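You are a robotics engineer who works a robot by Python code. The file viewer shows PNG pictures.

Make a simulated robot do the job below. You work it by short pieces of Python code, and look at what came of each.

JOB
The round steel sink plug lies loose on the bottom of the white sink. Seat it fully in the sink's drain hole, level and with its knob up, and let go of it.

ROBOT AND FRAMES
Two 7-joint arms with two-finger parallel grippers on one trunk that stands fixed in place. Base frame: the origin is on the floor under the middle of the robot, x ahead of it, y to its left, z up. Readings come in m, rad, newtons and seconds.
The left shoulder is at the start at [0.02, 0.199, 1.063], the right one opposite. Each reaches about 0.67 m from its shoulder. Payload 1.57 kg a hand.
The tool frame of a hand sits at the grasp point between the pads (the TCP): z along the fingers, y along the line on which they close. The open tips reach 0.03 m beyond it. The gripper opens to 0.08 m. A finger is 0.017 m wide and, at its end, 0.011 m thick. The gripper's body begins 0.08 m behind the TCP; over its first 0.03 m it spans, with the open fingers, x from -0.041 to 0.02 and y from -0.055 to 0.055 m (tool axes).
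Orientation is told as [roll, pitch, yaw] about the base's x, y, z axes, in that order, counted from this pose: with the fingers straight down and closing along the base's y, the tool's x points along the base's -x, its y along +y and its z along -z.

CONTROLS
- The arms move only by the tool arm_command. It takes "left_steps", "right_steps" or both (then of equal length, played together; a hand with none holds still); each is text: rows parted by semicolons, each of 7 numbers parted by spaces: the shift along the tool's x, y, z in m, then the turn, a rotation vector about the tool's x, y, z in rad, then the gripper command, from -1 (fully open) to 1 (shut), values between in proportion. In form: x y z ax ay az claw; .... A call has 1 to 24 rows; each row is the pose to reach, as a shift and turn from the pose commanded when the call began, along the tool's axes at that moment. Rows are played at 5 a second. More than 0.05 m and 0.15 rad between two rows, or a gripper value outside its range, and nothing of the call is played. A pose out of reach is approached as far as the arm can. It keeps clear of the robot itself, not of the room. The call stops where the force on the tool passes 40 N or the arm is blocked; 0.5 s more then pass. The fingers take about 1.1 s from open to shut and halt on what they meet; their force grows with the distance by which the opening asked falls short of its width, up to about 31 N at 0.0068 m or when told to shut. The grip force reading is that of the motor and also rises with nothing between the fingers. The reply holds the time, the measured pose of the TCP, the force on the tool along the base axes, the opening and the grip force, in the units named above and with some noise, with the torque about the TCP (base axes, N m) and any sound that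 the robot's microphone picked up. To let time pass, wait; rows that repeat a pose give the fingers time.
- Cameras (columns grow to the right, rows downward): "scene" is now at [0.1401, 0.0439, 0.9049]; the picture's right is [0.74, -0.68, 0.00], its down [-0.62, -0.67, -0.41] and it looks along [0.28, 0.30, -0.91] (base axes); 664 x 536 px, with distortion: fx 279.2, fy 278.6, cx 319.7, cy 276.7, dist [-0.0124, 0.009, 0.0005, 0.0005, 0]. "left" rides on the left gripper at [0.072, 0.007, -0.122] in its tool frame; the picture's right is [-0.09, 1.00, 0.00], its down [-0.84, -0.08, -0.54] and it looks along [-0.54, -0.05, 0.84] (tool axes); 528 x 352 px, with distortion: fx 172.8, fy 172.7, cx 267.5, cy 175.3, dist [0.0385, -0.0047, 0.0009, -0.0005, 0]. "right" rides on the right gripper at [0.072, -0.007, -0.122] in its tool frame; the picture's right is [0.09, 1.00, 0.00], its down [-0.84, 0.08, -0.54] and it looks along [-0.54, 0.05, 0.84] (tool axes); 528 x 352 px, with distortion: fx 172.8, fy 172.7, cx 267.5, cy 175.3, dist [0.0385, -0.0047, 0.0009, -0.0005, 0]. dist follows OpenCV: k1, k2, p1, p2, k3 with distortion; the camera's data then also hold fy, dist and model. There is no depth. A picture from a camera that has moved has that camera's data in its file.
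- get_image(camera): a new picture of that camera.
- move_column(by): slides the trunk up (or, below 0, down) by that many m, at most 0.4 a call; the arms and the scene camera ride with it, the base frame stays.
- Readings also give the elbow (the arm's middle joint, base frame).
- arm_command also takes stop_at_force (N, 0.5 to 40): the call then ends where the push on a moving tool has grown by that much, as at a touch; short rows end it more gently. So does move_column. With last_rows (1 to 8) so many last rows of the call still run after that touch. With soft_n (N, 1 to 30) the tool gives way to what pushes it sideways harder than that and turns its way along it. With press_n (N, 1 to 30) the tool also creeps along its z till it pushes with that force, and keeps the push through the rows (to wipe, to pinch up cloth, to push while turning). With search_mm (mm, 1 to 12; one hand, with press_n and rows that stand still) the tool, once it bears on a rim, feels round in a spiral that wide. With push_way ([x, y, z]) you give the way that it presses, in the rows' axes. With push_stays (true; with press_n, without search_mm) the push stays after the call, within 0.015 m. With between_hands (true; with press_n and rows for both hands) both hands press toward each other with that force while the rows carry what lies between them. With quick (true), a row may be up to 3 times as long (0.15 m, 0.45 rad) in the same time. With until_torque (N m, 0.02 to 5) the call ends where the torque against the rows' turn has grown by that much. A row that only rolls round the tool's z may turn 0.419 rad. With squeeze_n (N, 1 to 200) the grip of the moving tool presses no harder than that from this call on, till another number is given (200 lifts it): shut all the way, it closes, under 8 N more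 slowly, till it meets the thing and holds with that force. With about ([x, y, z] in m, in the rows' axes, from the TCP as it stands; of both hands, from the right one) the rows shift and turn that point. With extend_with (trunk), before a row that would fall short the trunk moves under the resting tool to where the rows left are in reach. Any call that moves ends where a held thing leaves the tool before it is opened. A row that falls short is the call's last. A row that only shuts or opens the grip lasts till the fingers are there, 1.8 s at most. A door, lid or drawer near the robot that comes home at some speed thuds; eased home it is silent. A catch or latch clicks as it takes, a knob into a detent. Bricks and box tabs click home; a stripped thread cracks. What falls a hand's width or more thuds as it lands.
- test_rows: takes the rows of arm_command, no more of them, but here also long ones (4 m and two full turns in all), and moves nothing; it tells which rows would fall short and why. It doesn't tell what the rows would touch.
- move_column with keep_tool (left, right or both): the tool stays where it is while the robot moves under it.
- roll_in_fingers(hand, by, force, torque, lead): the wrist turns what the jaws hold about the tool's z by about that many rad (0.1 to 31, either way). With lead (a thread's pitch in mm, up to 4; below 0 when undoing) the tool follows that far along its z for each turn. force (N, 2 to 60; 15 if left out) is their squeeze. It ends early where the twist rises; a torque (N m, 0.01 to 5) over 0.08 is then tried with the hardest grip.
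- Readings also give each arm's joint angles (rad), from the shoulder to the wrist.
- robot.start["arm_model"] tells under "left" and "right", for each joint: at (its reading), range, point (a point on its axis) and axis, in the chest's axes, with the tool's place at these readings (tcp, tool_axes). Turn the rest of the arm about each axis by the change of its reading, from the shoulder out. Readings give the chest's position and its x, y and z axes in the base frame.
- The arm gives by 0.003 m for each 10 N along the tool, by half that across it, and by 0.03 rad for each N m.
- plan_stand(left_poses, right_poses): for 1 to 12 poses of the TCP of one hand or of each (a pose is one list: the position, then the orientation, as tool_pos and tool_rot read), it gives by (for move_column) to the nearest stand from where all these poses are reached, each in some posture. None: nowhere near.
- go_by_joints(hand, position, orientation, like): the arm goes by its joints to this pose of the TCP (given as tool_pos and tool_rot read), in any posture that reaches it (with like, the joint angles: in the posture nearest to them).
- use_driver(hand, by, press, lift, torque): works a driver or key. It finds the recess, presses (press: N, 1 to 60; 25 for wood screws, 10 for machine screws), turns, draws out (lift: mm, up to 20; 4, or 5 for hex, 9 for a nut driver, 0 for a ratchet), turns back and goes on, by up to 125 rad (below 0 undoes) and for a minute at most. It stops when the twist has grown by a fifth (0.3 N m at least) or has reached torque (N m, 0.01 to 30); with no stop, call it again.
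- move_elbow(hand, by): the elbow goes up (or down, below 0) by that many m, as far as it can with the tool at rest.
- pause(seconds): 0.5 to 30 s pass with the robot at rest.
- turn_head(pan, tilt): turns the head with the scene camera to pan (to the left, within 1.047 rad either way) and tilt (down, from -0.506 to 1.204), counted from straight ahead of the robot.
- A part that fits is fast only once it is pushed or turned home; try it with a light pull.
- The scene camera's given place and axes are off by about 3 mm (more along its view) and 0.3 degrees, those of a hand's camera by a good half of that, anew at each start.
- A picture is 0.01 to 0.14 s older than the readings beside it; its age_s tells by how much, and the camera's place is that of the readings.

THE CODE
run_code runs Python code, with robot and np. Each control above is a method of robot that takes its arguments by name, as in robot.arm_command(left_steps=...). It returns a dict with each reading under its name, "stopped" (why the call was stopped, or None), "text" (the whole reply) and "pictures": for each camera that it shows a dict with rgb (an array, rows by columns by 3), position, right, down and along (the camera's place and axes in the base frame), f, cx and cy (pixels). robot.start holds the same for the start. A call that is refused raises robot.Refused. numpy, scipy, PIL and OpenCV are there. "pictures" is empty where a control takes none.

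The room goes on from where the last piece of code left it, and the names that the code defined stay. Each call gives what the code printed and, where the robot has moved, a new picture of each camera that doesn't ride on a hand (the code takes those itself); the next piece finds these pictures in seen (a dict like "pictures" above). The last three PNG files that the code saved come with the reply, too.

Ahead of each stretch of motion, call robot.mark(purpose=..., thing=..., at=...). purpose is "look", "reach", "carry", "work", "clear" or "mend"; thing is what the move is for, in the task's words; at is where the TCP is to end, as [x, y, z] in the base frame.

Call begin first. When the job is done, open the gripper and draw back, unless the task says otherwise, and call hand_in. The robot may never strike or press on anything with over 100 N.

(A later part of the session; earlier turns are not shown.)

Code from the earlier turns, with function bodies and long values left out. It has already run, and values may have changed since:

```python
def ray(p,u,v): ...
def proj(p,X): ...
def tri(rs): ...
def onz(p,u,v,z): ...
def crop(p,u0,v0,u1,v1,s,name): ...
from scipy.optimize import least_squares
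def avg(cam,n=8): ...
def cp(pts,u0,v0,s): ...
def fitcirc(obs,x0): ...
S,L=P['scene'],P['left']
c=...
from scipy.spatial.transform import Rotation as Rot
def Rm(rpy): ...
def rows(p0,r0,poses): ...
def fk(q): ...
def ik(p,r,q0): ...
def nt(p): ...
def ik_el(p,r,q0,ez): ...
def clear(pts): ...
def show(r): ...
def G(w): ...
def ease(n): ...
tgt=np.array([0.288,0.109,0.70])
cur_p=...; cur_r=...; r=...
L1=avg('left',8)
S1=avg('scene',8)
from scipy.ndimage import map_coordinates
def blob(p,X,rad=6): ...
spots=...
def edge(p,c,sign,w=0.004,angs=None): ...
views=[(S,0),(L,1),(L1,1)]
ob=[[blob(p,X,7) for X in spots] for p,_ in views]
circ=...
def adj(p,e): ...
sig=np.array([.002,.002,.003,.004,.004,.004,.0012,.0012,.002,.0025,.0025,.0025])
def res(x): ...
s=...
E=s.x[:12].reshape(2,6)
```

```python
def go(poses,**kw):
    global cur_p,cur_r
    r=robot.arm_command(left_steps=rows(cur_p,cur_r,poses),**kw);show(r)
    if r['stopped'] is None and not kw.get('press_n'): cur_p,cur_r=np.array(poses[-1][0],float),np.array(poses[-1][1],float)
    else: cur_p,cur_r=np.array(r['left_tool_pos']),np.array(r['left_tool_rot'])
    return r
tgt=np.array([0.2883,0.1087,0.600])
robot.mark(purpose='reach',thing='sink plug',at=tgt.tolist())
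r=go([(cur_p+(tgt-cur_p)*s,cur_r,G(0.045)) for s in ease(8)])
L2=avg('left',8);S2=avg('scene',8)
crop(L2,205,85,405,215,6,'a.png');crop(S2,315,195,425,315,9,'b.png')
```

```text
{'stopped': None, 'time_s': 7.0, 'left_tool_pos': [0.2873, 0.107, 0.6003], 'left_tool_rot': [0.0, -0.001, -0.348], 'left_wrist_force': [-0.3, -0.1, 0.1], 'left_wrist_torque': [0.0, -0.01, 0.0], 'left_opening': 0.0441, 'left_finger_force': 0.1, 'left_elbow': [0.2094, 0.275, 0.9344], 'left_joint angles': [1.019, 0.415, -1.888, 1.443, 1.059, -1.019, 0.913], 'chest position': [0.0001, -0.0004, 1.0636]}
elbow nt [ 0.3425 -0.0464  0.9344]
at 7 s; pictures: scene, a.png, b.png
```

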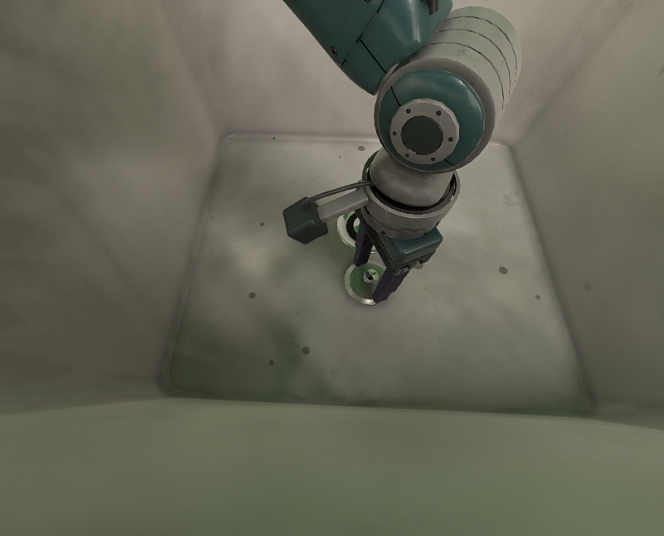

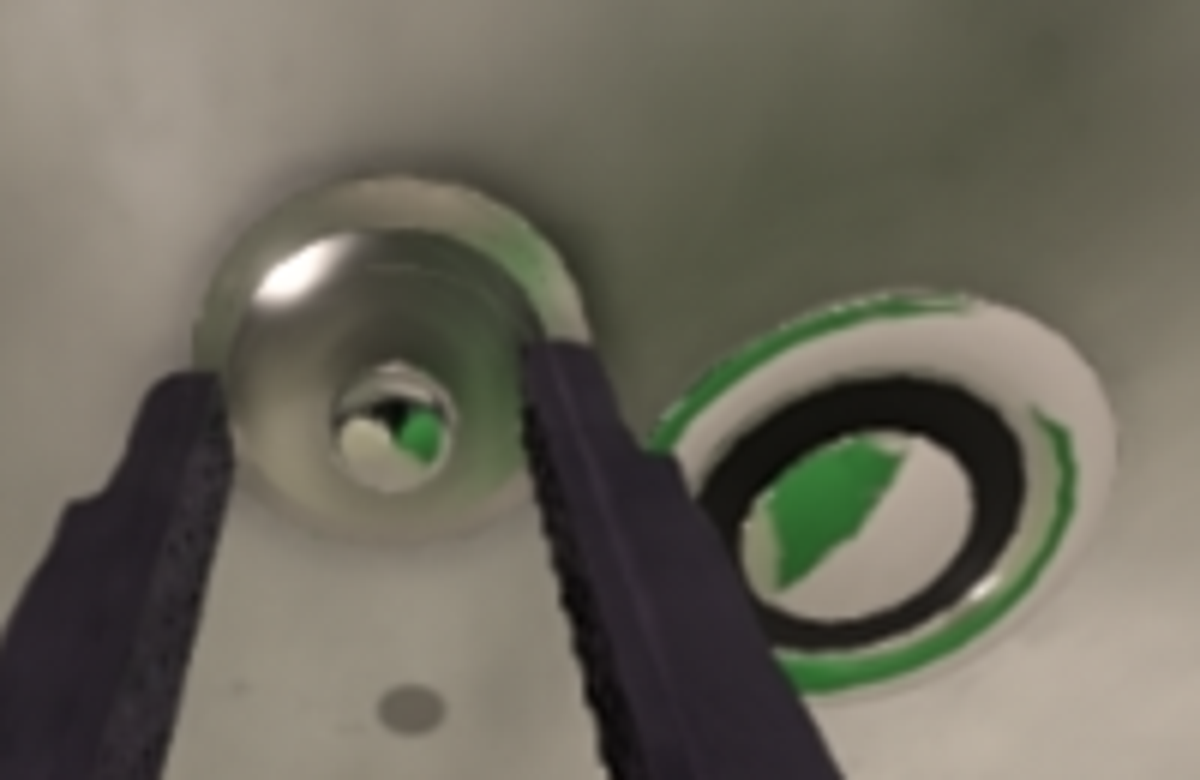

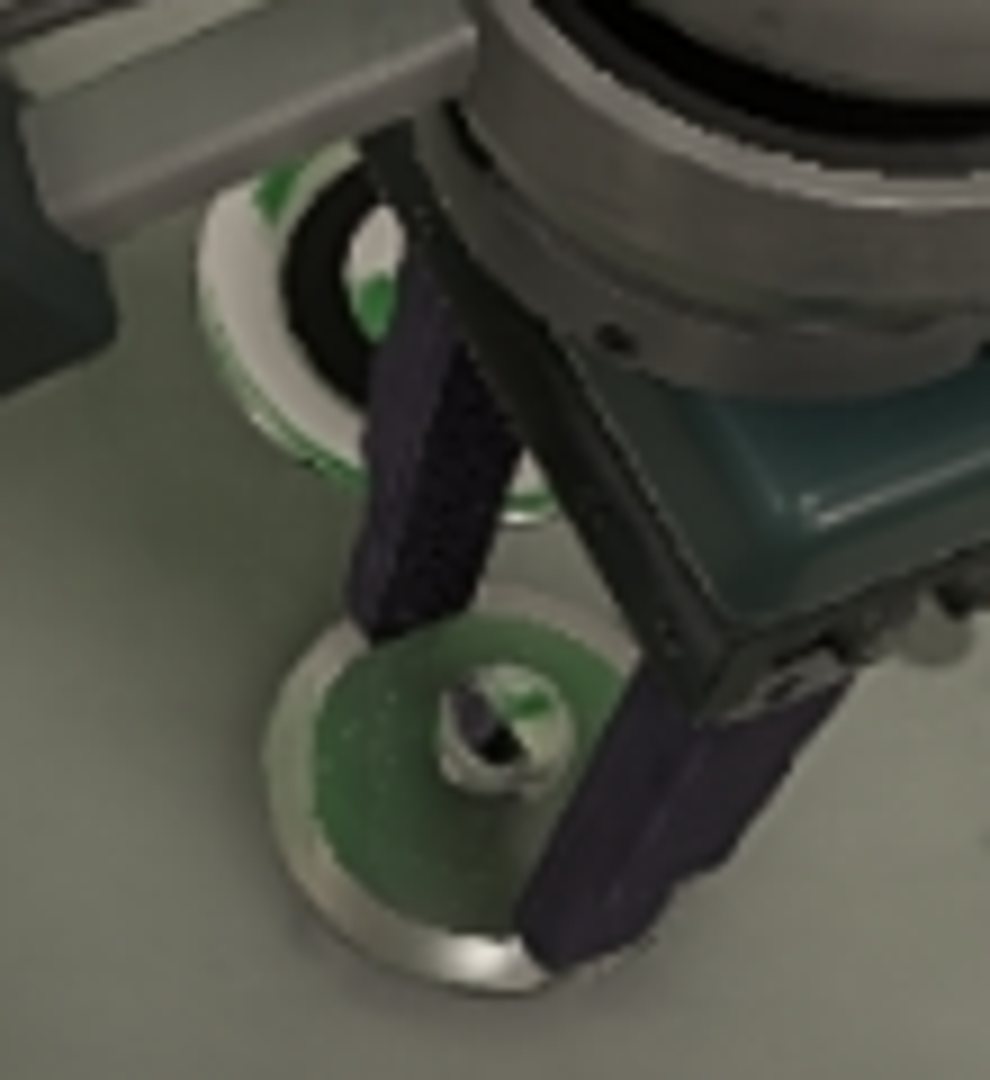

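```python
views=[(S,0),(L,1),(L1,1),(L2,1)]
crop(L2,0,0,528,352,2,'left.png')
ob=ob[:3]+[[blob(L2,spots[0],10)]+[None]*6]
new={'black':cp([(700,500),(780,415),(890,375),(985,405),(1026,485),(985,575),(900,635),(825,652),(770,635)],205,85,6),
'blackin':cp([(738,545),(775,478),(880,430),(945,450),(974,505),(935,580),(820,622),(760,603)],205,85,6),
'flange':cp([(650,435),(740,345),(920,288),(1060,335),(1118,450),(1050,600),(930,675),(820,698)],205,85,6),
'plugout':cp([(192,355),(245,235),(395,175),(535,228),(592,335),(395,542),(290,520),(495,510)],205,85,6),
'plugin':cp([(228,375),(270,275),(390,228),(500,265),(545,335),(390,523),(290,495),(490,485)],205,85,6),
'knob':cp([(333,430),(395,368),(458,428),(395,493)],205,85,6)}
for k in circ: circ[k]=(circ[k][0],circ[k][1][:3]+[new[k]])
s=least_squares(res,s.x,loss='soft_l1',x_scale=0.001)
E=s.x[:12].reshape(2,6);print(E);print(s.x[12:33].reshape(-1,3))
for nm,cc in zip(circ,s.x[33:].reshape(-1,4)):print(nm,cc)
print(np.std(s.fun))
A=Rm(r['left_tool_rot']);T=np.array(r['left_tool_pos'])
tips=[T+A@np.array([x,y,0.03]) for y in(-.022,.022) for x in(-.0085,.0085)]
print((proj(adj(L2,E[1]),tips)-[205,85]+.5)*6);print((proj(adj(S2,E[0]),tips)-[315,195]+.5)*9)
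print('knob in tool',A.T@(s.x[-4:-1]-T))
```

```text
[[-0.0004  0.001  -0.0042 -0.0005 -0.0014 -0.0025]
 [-0.0008  0.0002  0.0013  0.0011  0.0011 -0.0004]]
[[ 0.3606  0.0795  0.553 ]
 [ 0.4421 -0.0072  0.5539]
 [ 0.4096  0.2368  0.554 ]
 [ 0.4653  0.2936  0.5538]
 [ 0.2386  0.2834  0.5543]
 [ 0.1581  0.2007  0.5543]
 [ 0.1626  0.0964  0.5516]]
black [0.3523 0.1731 0.5546 0.0297]
blackin [0.3526 0.1728 0.5565 0.0211]
flange [0.3534 0.1733 0.5518 0.0453]
plugout [0.2882 0.1082 0.5556 0.0336]
plugin [0.2879 0.1081 0.5602 0.0267]
knob [0.2882 0.1082 0.5762 0.0099]
0.7738443721697823
[[253.4166 472.2941]
 [236.38   376.078 ]
 [523.1034 450.8485]
 [521.6629 352.1066]]
[[621.6768 861.3664]
 [516.1946 903.61  ]
 [485.2359 610.277 ]
 [383.4137 648.88  ]]
knob in tool [-0.0004  0.0015  0.0241]
at 7 s; pictures: left.png
```

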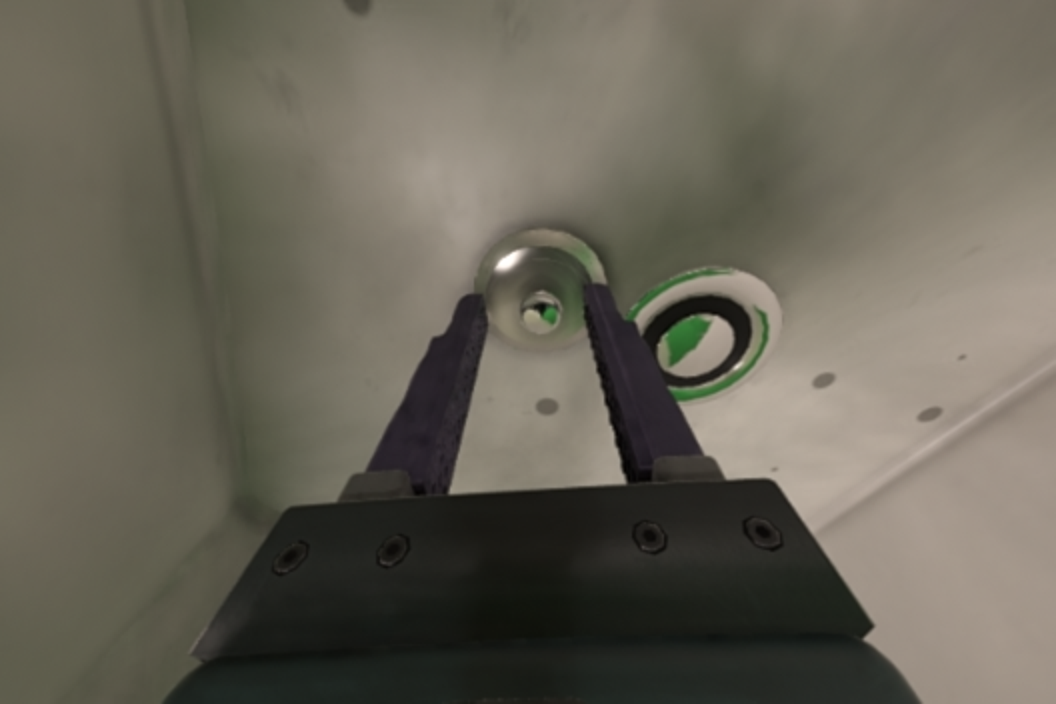

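```python
tgt=cur_p+np.array([0.0009,0.0012,-0.003])
robot.mark(purpose='reach',thing='sink plug',at=tgt.tolist())
r=go([(tgt,cur_r,G(0.036)),(tgt,cur_r,1)])
L3=avg('left',6);S3=avg('scene',6);r_grasp=r
crop(L3,205,85,405,215,6,'a.png');crop(S3,315,195,425,315,9,'b.png')
```

```text
{'stopped': None, 'time_s': 8.1, 'left_tool_pos': [0.289, 0.108, 0.5956], 'left_tool_rot': [0.002, -0.001, -0.346], 'left_wrist_force': [-0.5, 0.0, -0.9], 'left_wrist_torque': [-0.01, 0.03, -0.01], 'left_opening': 0.0196, 'left_finger_force': 31.5, 'left_elbow': [0.2096, 0.2731, 0.9334], 'left_joint angles': [1.012, 0.412, -1.887, 1.424, 1.061, -1.011, 0.901], 'chest position': [0.0001, -0.0004, 1.0636]}
elbow nt [ 0.3413 -0.0449  0.9334]
at 8 s; pictures: scene, a.png, b.png
```

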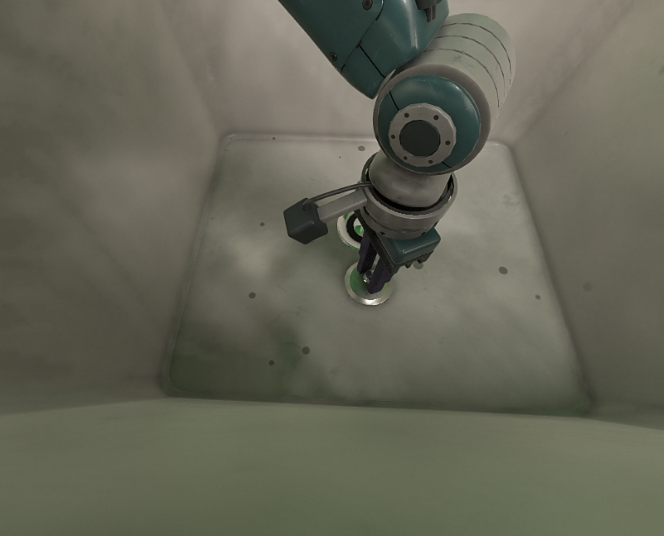

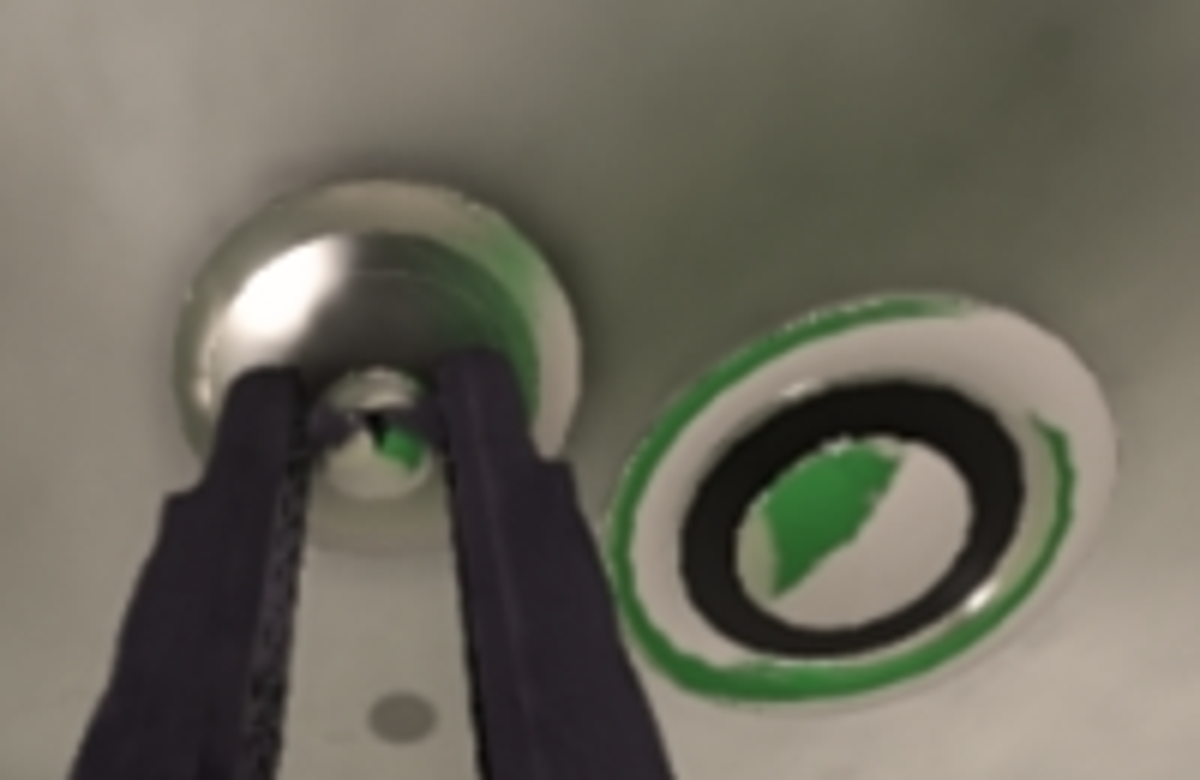

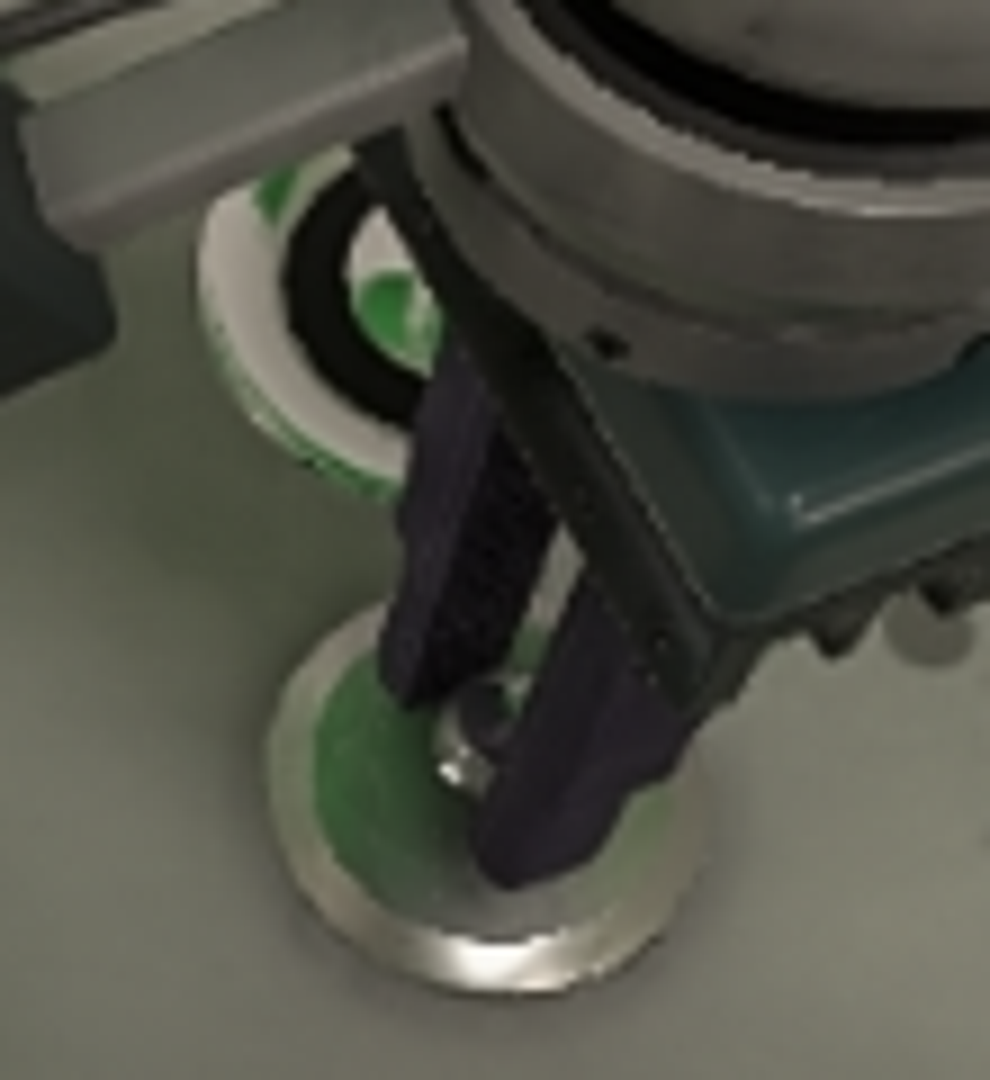

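```python
def fit2(p,pts,z):
    X=np.array([onz(p,u,v,z)[:2] for u,v in pts])
    s=least_squares(lambda x:np.linalg.norm(X-x[:2],axis=1)-x[2],[*X.mean(0),0.03],loss='soft_l1',f_scale=0.0004);return s.x,np.std(s.fun).round(5)
q3=adj(L3,E[1])
dr=fit2(q3,edge(q3,[0.3523,0.1731,0.5546,0.0297],1),0.5546);print(dr)
pl=fit2(q3,cp([(174,360),(230,235),(380,178),(520,232),(583,360),(563,455),(200,455),(380,552)],205,85,6),0.556);print(pl)
print(fit2(q3,cp([(212,360),(260,275),(375,232),(490,272),(540,370),(380,535)],205,85,6),0.5602))
a=cur_p.copy();b=np.array([0.3532,0.1733,0.618])
c1=a+[0,0,0.055];c2=b+[-0.01,-0.01,0.03]
robot.mark(purpose='carry',thing='sink plug',at=[0.3532,0.1733,0.595])
r=go([((1-s)**3*a+3*s*(1-s)**2*c1+3*s*s*(1-s)*c2+s**3*b,cur_r,1) for s in ease(12)])
L4=avg('left',6);S4=avg('scene',6)
crop(L4,175,85,375,215,6,'a.png');crop(S4,315,175,425,315,8,'b.png')
```

```text
(array([0.3545, 0.1726, 0.03  ]), np.float64(0.00021))
(array([0.2907, 0.1071, 0.0341]), np.float64(0.0004))
(array([0.2905, 0.1066, 0.0272]), np.float64(0.0001))
{'stopped': None, 'time_s': 10.8, 'left_tool_pos': [0.3529, 0.1705, 0.6172], 'left_tool_rot': [0.0, -0.001, -0.348], 'left_wrist_force': [-0.2, -0.1, -0.1], 'left_wrist_torque': [0.0, 0.0, 0.0], 'left_opening': 0.0196, 'left_finger_force': 31.0, 'left_elbow': [0.2158, 0.2885, 0.9548], 'left_joint angles': [1.094, 0.497, -1.827, 1.211, 1.299, -0.988, 0.506], 'chest position': [0.0, -0.0007, 1.0615]}
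elbow nt [ 0.3566 -0.0514  0.9548]
at 11 s; pictures: scene, a.png, b.png
```

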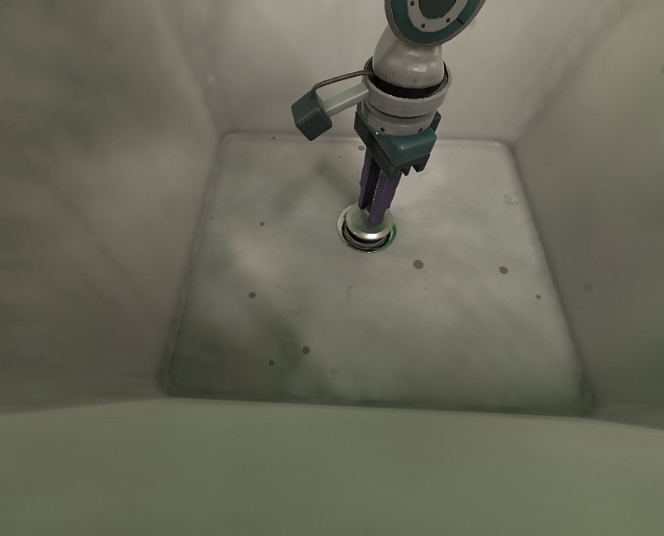

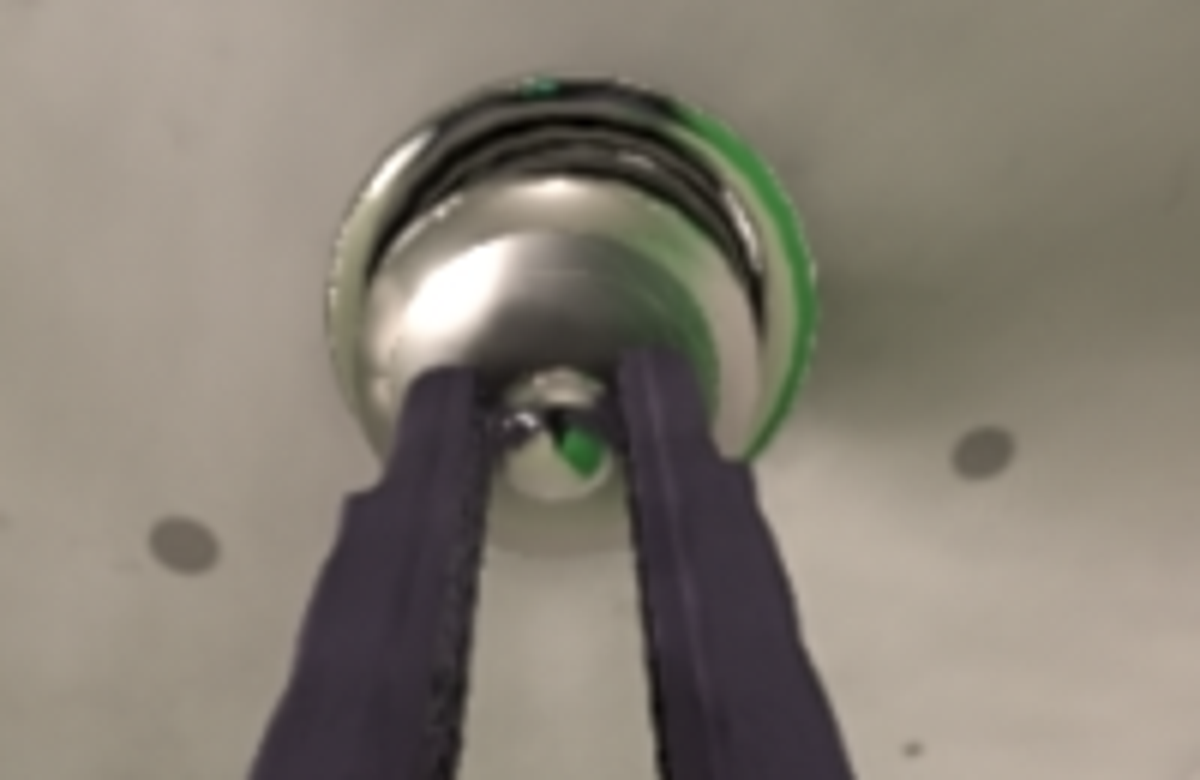

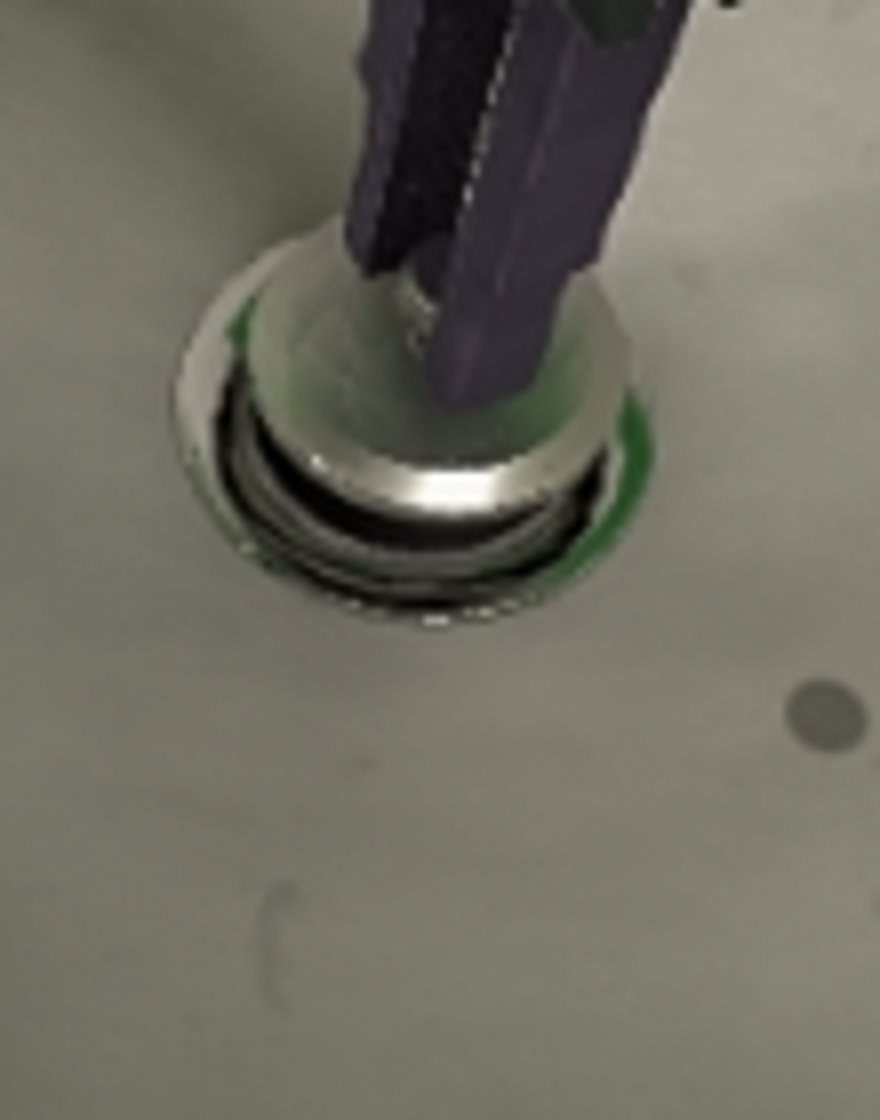

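```python
q4=adj(L4,E[1]);s4=adj(S4,E[0])
print(L3['position'],L4['position'],S4['position'])
flL=cp([(323,305),(345,215),(420,120),(570,74),(700,108),(785,190),(820,295),(795,400),(755,460),(350,420),(380,462)],175,85,6)
plL=cp([(356,360),(410,235),(560,177),(700,232),(763,360),(560,555)],175,85,6)
piL=cp([(392,360),(440,275),(555,232),(670,272),(720,370)],175,85,6)
flS=cp([(168,395),(195,315),(275,245),(657,440),(625,540),(540,605),(440,628),(320,605),(215,520)],315,175,8)
plS=cp([(246,345),(275,275),(335,218),(265,425),(330,488),(450,520),(560,492),(620,420),(633,365),(605,285)],315,175,8)
for zf in [0.552,0.554]:
  print('flange',fit2(q4,flL,zf),fit2(s4,flS,zf))
for z in [0.576,0.578,0.580]:
  print(z,'plug',fit2(q4,plL,z),fit2(q4,piL,z+.004),fit2(s4,plS,z))
for j in [0,2]:
  X=s.x[12:33].reshape(-1,3)[j];print(X,onz(q4,*blob(q4,X,10),0.554),onz(s4,*blob(s4,X,8),0.554),onz(adj(S,E[0]),*blob(S,X,8),0.554))
```

```text
[0.2244 0.138  0.7186] [0.2862 0.2022 0.7388] [0.1401 0.0438 0.9042]
flange (array([0.3543, 0.1716, 0.0461]), np.float64(0.00032)) (array([0.3538, 0.174 , 0.0464]), np.float64(0.00046))
flange (array([0.3535, 0.172 , 0.0456]), np.float64(0.00032)) (array([0.3525, 0.1732, 0.0462]), np.float64(0.00045))
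0.576 plug (array([0.3524, 0.1704, 0.0341]), np.float64(0.00015)) (array([0.3523, 0.1699, 0.0273]), np.float64(0.00011)) (array([0.3515, 0.1706, 0.0347]), np.float64(0.00047))
0.578 plug (array([0.3516, 0.1708, 0.0337]), np.float64(0.00014)) (array([0.3514, 0.1703, 0.027 ]), np.float64(0.0001)) (array([0.3502, 0.1698, 0.0345]), np.float64(0.00047))
0.58 plug (array([0.3507, 0.1711, 0.0333]), np.float64(0.00014)) (array([0.3506, 0.1707, 0.0266]), np.float64(0.0001)) (array([0.3489, 0.1691, 0.0343]), np.float64(0.00047))
[0.3606 0.0795 0.553 ] [0.3608 0.0794 0.554 ] [0.3601 0.0794 0.554 ] [0.3601 0.0794 0.554 ]
[0.4096 0.2368 0.554 ] [0.4081 0.2361 0.554 ] [0.4208 0.2258 0.554 ] [0.4096 0.2367 0.554 ]
at 11 s; pictures: none, as the robot has not moved
```

```python
xy=cur_p[:2]+[0.0017,0.0020]
robot.mark(purpose='carry',thing='sink plug',at=[*map(float,xy),0.595])
r=go([([*xy,z],cur_r,1) for z in [0.613,0.608,0.604,0.601,0.599,0.597,0.595,0.593,0.591,0.589,0.587,0.585,0.583]],stop_at_force=4)
print(r['text'])
L5=avg('left',6);S5=avg('scene',6)
crop(L5,205,105,335,205,9,'a.png');crop(S5,322,180,412,265,11,'b.png')
```

```text
{'stopped': "stopped in row 8 (left hand): the force on the tool changed by as much as was asked; the commanded pose now lies on the row's line, as far along as the tool got", 'time_s': 13.0, 'left_tool_pos': [0.3549, 0.1738, 0.597], 'left_tool_rot': [0.002, -0.001, -0.348], 'left_wrist_force': [-0.2, 0.4, 1.1], 'left_wrist_torque': [0.03, 0.03, 0.01], 'left_opening': 0.0196, 'left_finger_force': 30.6, 'left_elbow': [0.2107, 0.2791, 0.9416], 'left_joint angles': [1.038, 0.445, -1.817, 1.079, 1.312, -0.942, 0.435], 'chest position': [0.0, -0.0007, 1.0615]}
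elbow nt [ 0.3463 -0.0484  0.9416]
time_s: 13.0
left_tool_pos: [0.3549, 0.1738, 0.597]
left_tool_rot: [0.002, -0.001, -0.348]
left_wrist_force: [-0.2, 0.4, 1.1]
left_wrist_torque: [0.03, 0.03, 0.01]
left_opening: 0.0196
left_finger_force: 30.6
left_joint angles: [1.038, 0.445, -1.817, 1.079, 1.312, -0.942, 0.435]
left_elbow: [0.2107, 0.2791, 0.9416]
right_tool_pos: [0.3048, -0.2998, 0.7779]
right_tool_rot: [-0.001, 0.0, -0.001]
right_wrist_force: [-0.4, -0.1, 0.5]
right_wrist_torque: [0.02, 0.03, 0.04]
right_opening: 0.0802
right_finger_force: 0.0
right_joint angles: [0.813, 1.171, -0.951, 1.897, 1.285, -1.567, 0.637]
right_elbow: [0.11, -0.4098, 0.9947]
left joints allow a turn about the tool's z of: [3.316, -2.618]
trunk travel left (down, up): [-0.438, 0.802]
chest position: [0.0, -0.0007, 1.0615]
chest axes: [[1.0, 0.0, 0.0], [0.0, 1.0, 0.0], [0.0, 0.0, 1.0]]
head pan, tilt: [0.829, 1.152]
stopped in row 8 (left hand): the force on the tool changed by as much as was asked; the commanded pose now lies on the row's line, as far along as the tool got
at 13 s; pictures: scene, a.png, b.png
```

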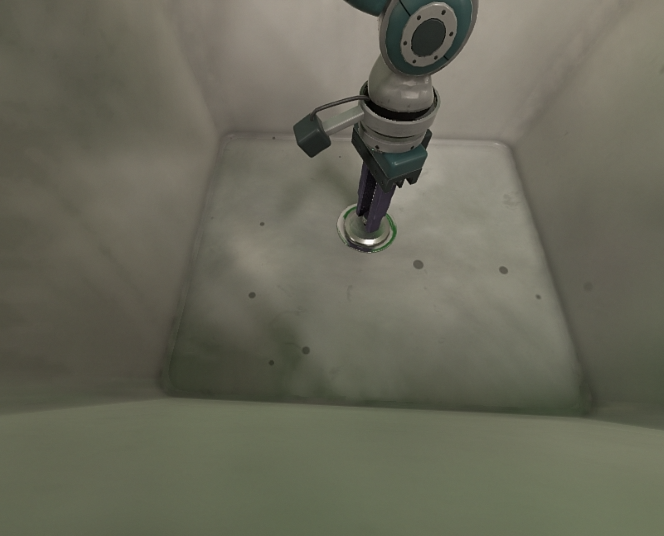

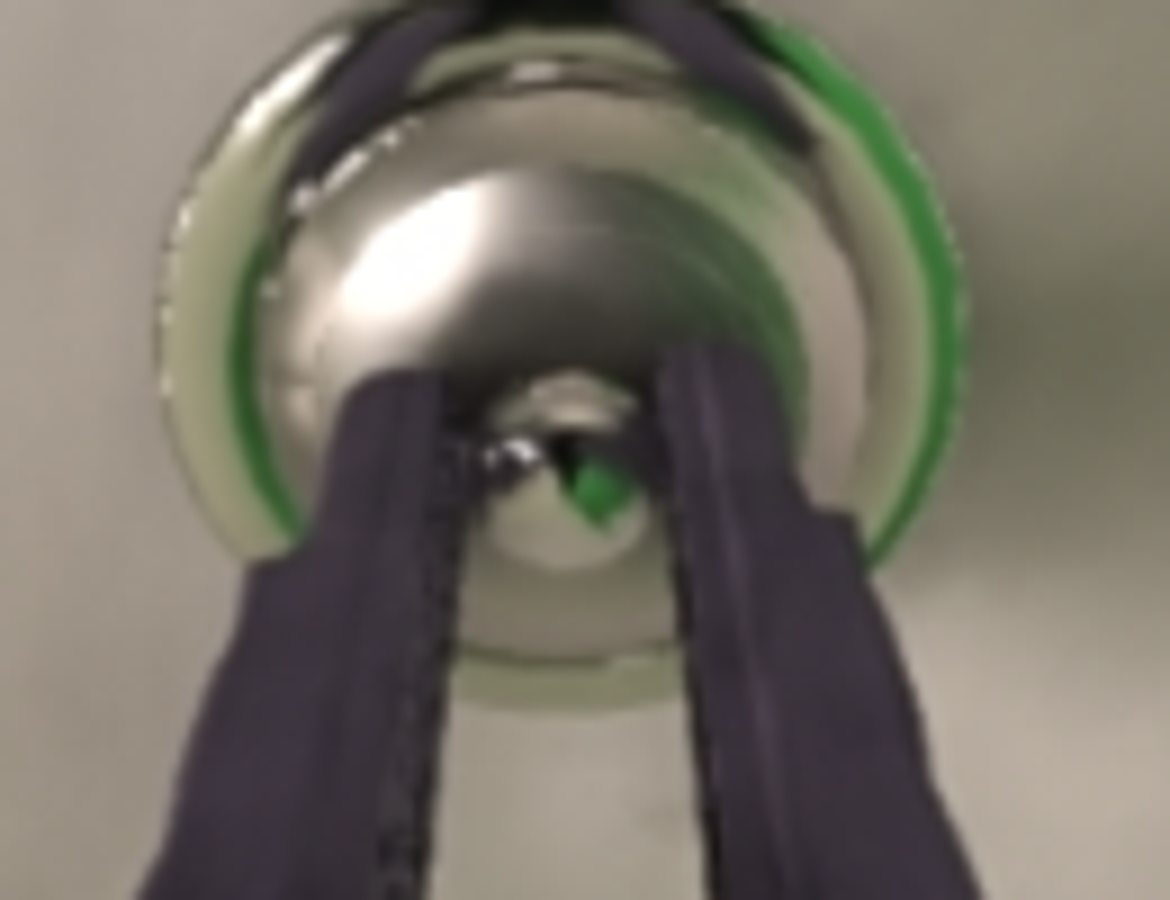

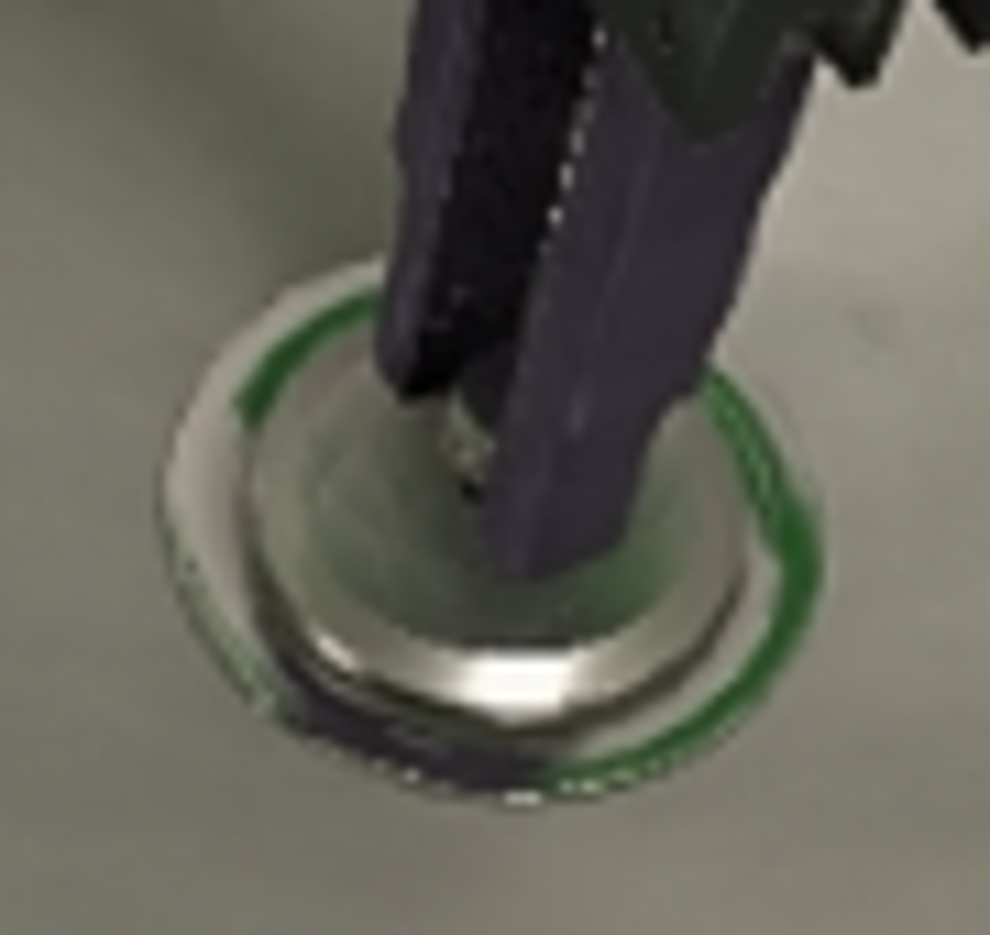

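```python
q5=adj(L5,E[1]);s5=adj(S5,E[0])
flL=cp([(155,320),(180,205),(250,90),(340,15),(800,30),(900,135),(968,310),(945,460),(880,565),(180,460),(245,565),(570,714)],205,105,9)
plL=cp([(258,360),(340,180),(565,90),(775,170),(868,360),(850,490),(300,525),(565,655)],205,105,9)
piL=cp([(315,360),(390,232),(560,168),(730,228),(808,380)],205,105,9)
flS=cp([(155,500),(200,370),(300,285),(380,256),(827,555),(780,700),(660,780),(520,808),(380,785),(240,700),(770,395)],322,180,11)
plS=cp([(250,495),(280,395),(370,325),(280,610),(370,690),(520,725),(650,690),(725,605),(748,525),(700,400)],322,180,11)
for zf in [0.552,0.554]:
  print('flange',fit2(q5,flL,zf),fit2(s5,flS,zf))
for z in [0.555,0.557,0.559]:
  print(z,'plug',fit2(q5,plL,z),fit2(q5,piL,z+.004),fit2(s5,plS,z))
print(L5['position'],S5['position'])
```

```text
flange (array([0.355 , 0.1718, 0.046 ]), np.float64(0.00024)) (array([0.3533, 0.1738, 0.0463]), np.float64(0.00039))
flange (array([0.3542, 0.1722, 0.0454]), np.float64(0.00024)) (array([0.3521, 0.173 , 0.046 ]), np.float64(0.00039))
0.555 plug (array([0.3557, 0.1717, 0.0346]), np.float64(0.00035)) (array([0.3552, 0.1716, 0.0275]), np.float64(8e-05)) (array([0.353 , 0.173 , 0.0344]), np.float64(0.00033))
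0.557 plug (array([0.3549, 0.1721, 0.0342]), np.float64(0.00035)) (array([0.3544, 0.172 , 0.0272]), np.float64(8e-05)) (array([0.3518, 0.1722, 0.0342]), np.float64(0.00033))
0.559 plug (array([0.3541, 0.1724, 0.0337]), np.float64(0.00034)) (array([0.3536, 0.1724, 0.0268]), np.float64(8e-05)) (array([0.3506, 0.1715, 0.034 ]), np.float64(0.00033))
[0.2885 0.204  0.7189] [0.1401 0.0438 0.9042]
at 13 s; pictures: none, as the robot has not moved
```

```python
robot.mark(purpose='work',thing='sink plug',at=[float(cur_p[0]),float(cur_p[1]),0.592])
r=go([(cur_p,cur_r,1)]*7,press_n=15)
print(r['text'][-500:])
L6=avg('left',6);S6=avg('scene',6)
crop(L6,205,95,335,195,9,'a.png');crop(S6,322,180,412,265,11,'b.png')
print(L6['position'],S6['position'])
```

```text
{'stopped': None, 'time_s': 14.5, 'left_tool_pos': [0.3555, 0.1735, 0.5961], 'left_tool_rot': [0.002, -0.001, -0.346], 'left_wrist_force': [-3.7, 1.0, 16.1], 'left_wrist_torque': [0.0, 0.08, 0.02], 'left_opening': 0.0196, 'left_finger_force': 31.2, 'left_elbow': [0.2094, 0.279, 0.94], 'left_joint angles': [1.031, 0.435, -1.812, 1.063, 1.314, -0.942, 0.426], 'chest position': [0.0011, 0.0001, 1.0626]}
elbow nt [ 0.3453 -0.0492  0.94  ]
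-0.2]
right_mean force: [-0.09, -0.02, -0.01]
right_wrist_torque: [-0.02, 0.0, -0.01]
right_opening: 0.0802
right_finger_force: 0.1
right_joint angles: [0.813, 1.171, -0.951, 1.897, 1.283, -1.567, 0.637]
right_elbow: [0.11, -0.4098, 0.9947]
left joints allow a turn about the tool's z of: [3.316, -2.618]
trunk travel left (down, up): [-0.438, 0.802]
chest position: [0.0011, 0.0001, 1.0626]
chest axes: [[1.0, 0.0, 0.0001], [0.0, 1.0, 0.0008], [-0.0001, -0.0008, 1.0]]
head pan, tilt: [0.829, 1.152]
[0.2891 0.2047 0.7178] [0.1402 0.0447 0.9044]
at 15 s; pictures: scene, a.png, b.png
```

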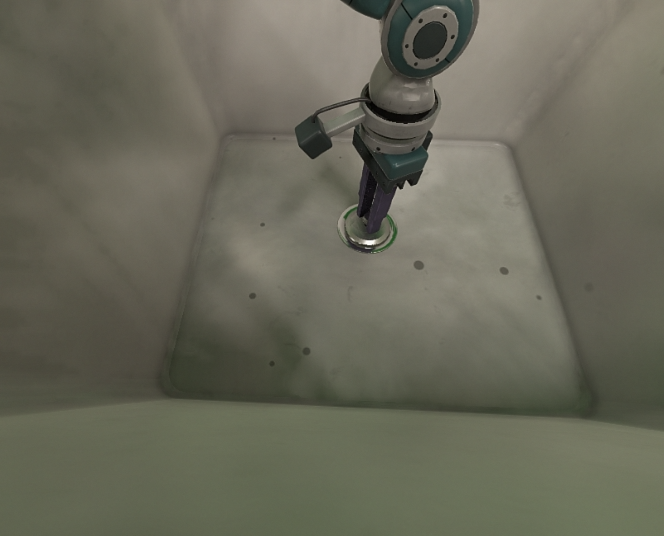

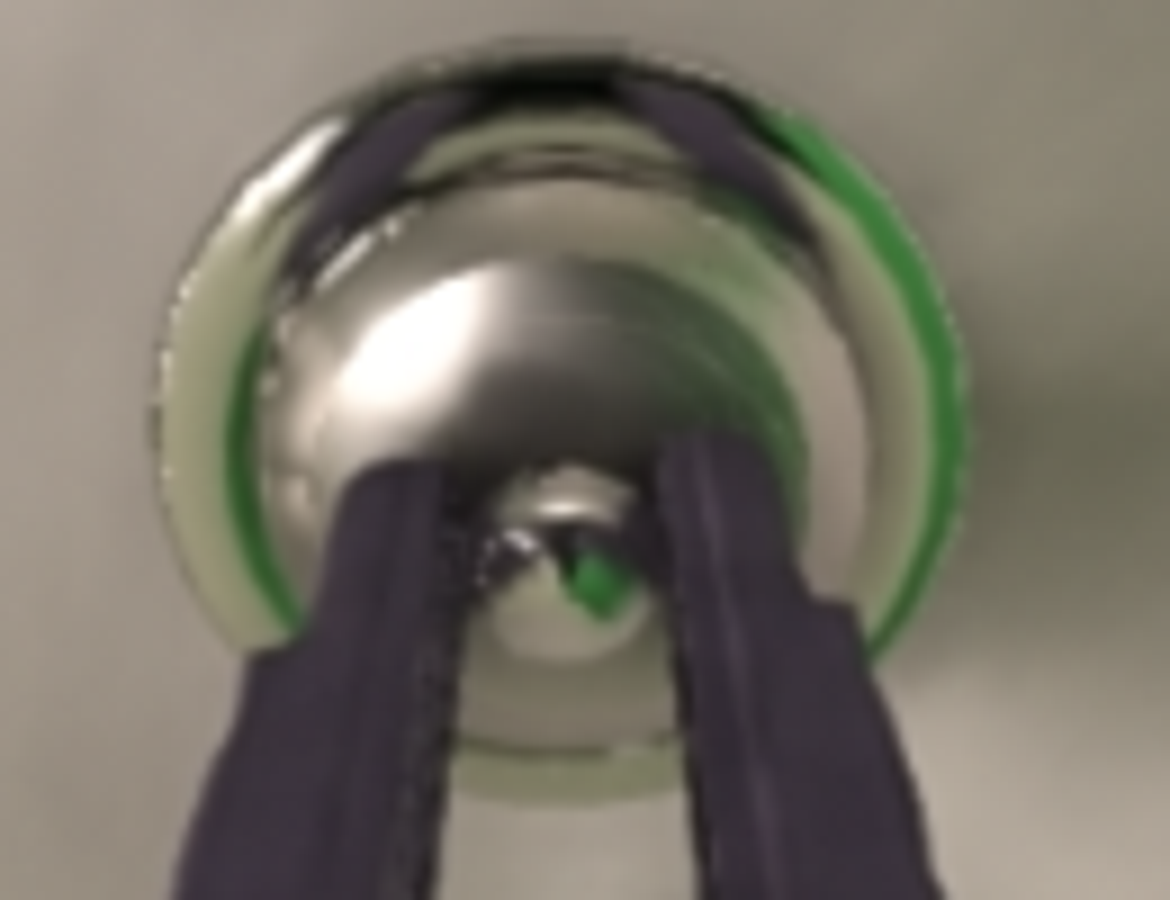

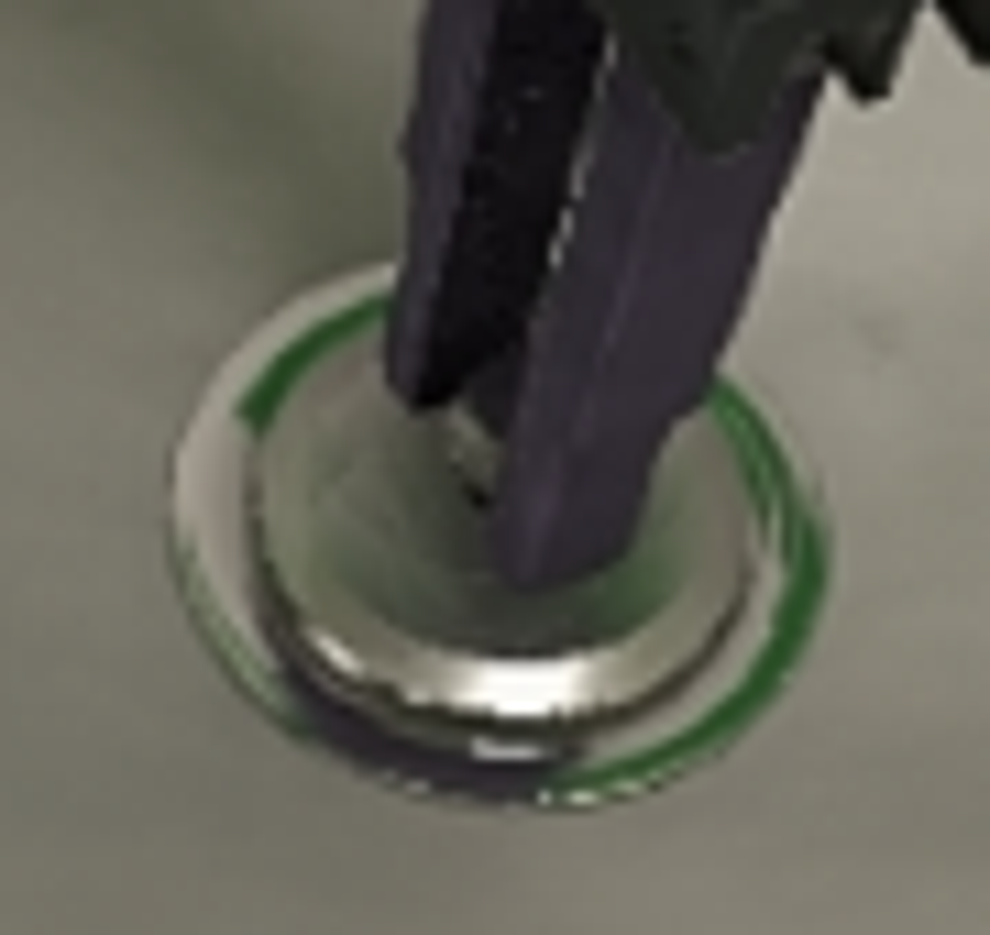

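```python
robot.mark(purpose='work',thing='sink plug',at=[0.3545,0.1735,0.594])
r=go([(cur_p,cur_r,1)]*4,press_n=20,search_mm=3)
print(r['text'])
L7=avg('left',6);S7=avg('scene',6)
crop(L7,205,95,335,195,9,'a.png');crop(S7,322,180,412,265,11,'b.png')
print(L7['position'],S7['position'])
```

```text
{'stopped': None, 'time_s': 31.2, 'left_tool_pos': [0.3587, 0.1706, 0.5929], 'left_tool_rot': [0.004, -0.007, -0.373], 'left_wrist_force': [1.2, 1.6, 4.9], 'left_wrist_torque': [-0.06, -0.05, 0.01], 'left_opening': 0.0188, 'left_finger_force': 30.6, 'left_elbow': [0.2109, 0.2709, 0.9315], 'left_joint angles': [0.993, 0.417, -1.742, 1.031, 1.267, -0.965, 0.386], 'chest position': [0.0, 0.0006, 1.0618]}
elbow nt [ 0.3407 -0.0424  0.9315]
time_s: 31.2
left_tool_pos: [0.3587, 0.1706, 0.5929]
left_tool_rot: [0.004, -0.007, -0.373]
left_wrist_force: [1.2, 1.6, 4.9]
left_mean force: [-0.85, -0.71, 7.41]
left_wrist_torque: [-0.06, -0.05, 0.01]
left_opening: 0.0188
left_finger_force: 30.6
left_joint angles: [0.993, 0.417, -1.742, 1.031, 1.267, -0.965, 0.386]
left_elbow: [0.2109, 0.2709, 0.9315]
right_tool_pos: [0.3057, -0.2984, 0.7785]
right_tool_rot: [-0.001, -0.002, -0.001]
right_wrist_force: [-0.4, 0.7, -0.3]
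right_mean force: [0.03, 0.04, 0.0]
right_wrist_torque: [0.04, 0.05, -0.01]
right_opening: 0.0802
right_finger_force: 0.0
right_joint angles: [0.813, 1.171, -0.951, 1.897, 1.285, -1.569, 0.637]
right_elbow: [0.11, -0.4098, 0.9947]
left joints allow a turn about the tool's z of: [3.316, -2.618]
the left tool went since the first touch: [0.0032, -0.0042, -0.0028]
trunk travel left (down, up): [-0.438, 0.802]
chest position: [0.0, 0.0006, 1.0618]
chest axes: [[1.0, 0.0, 0.0008], [0.0, 1.0, 0.0007], [-0.0008, -0.0007, 1.0]]
head pan, tilt: [0.829, 1.152]
[0.2925 0.2017 0.7148] [0.1409 0.0446 0.9044]
at 31 s; pictures: scene, a.png, b.png
```

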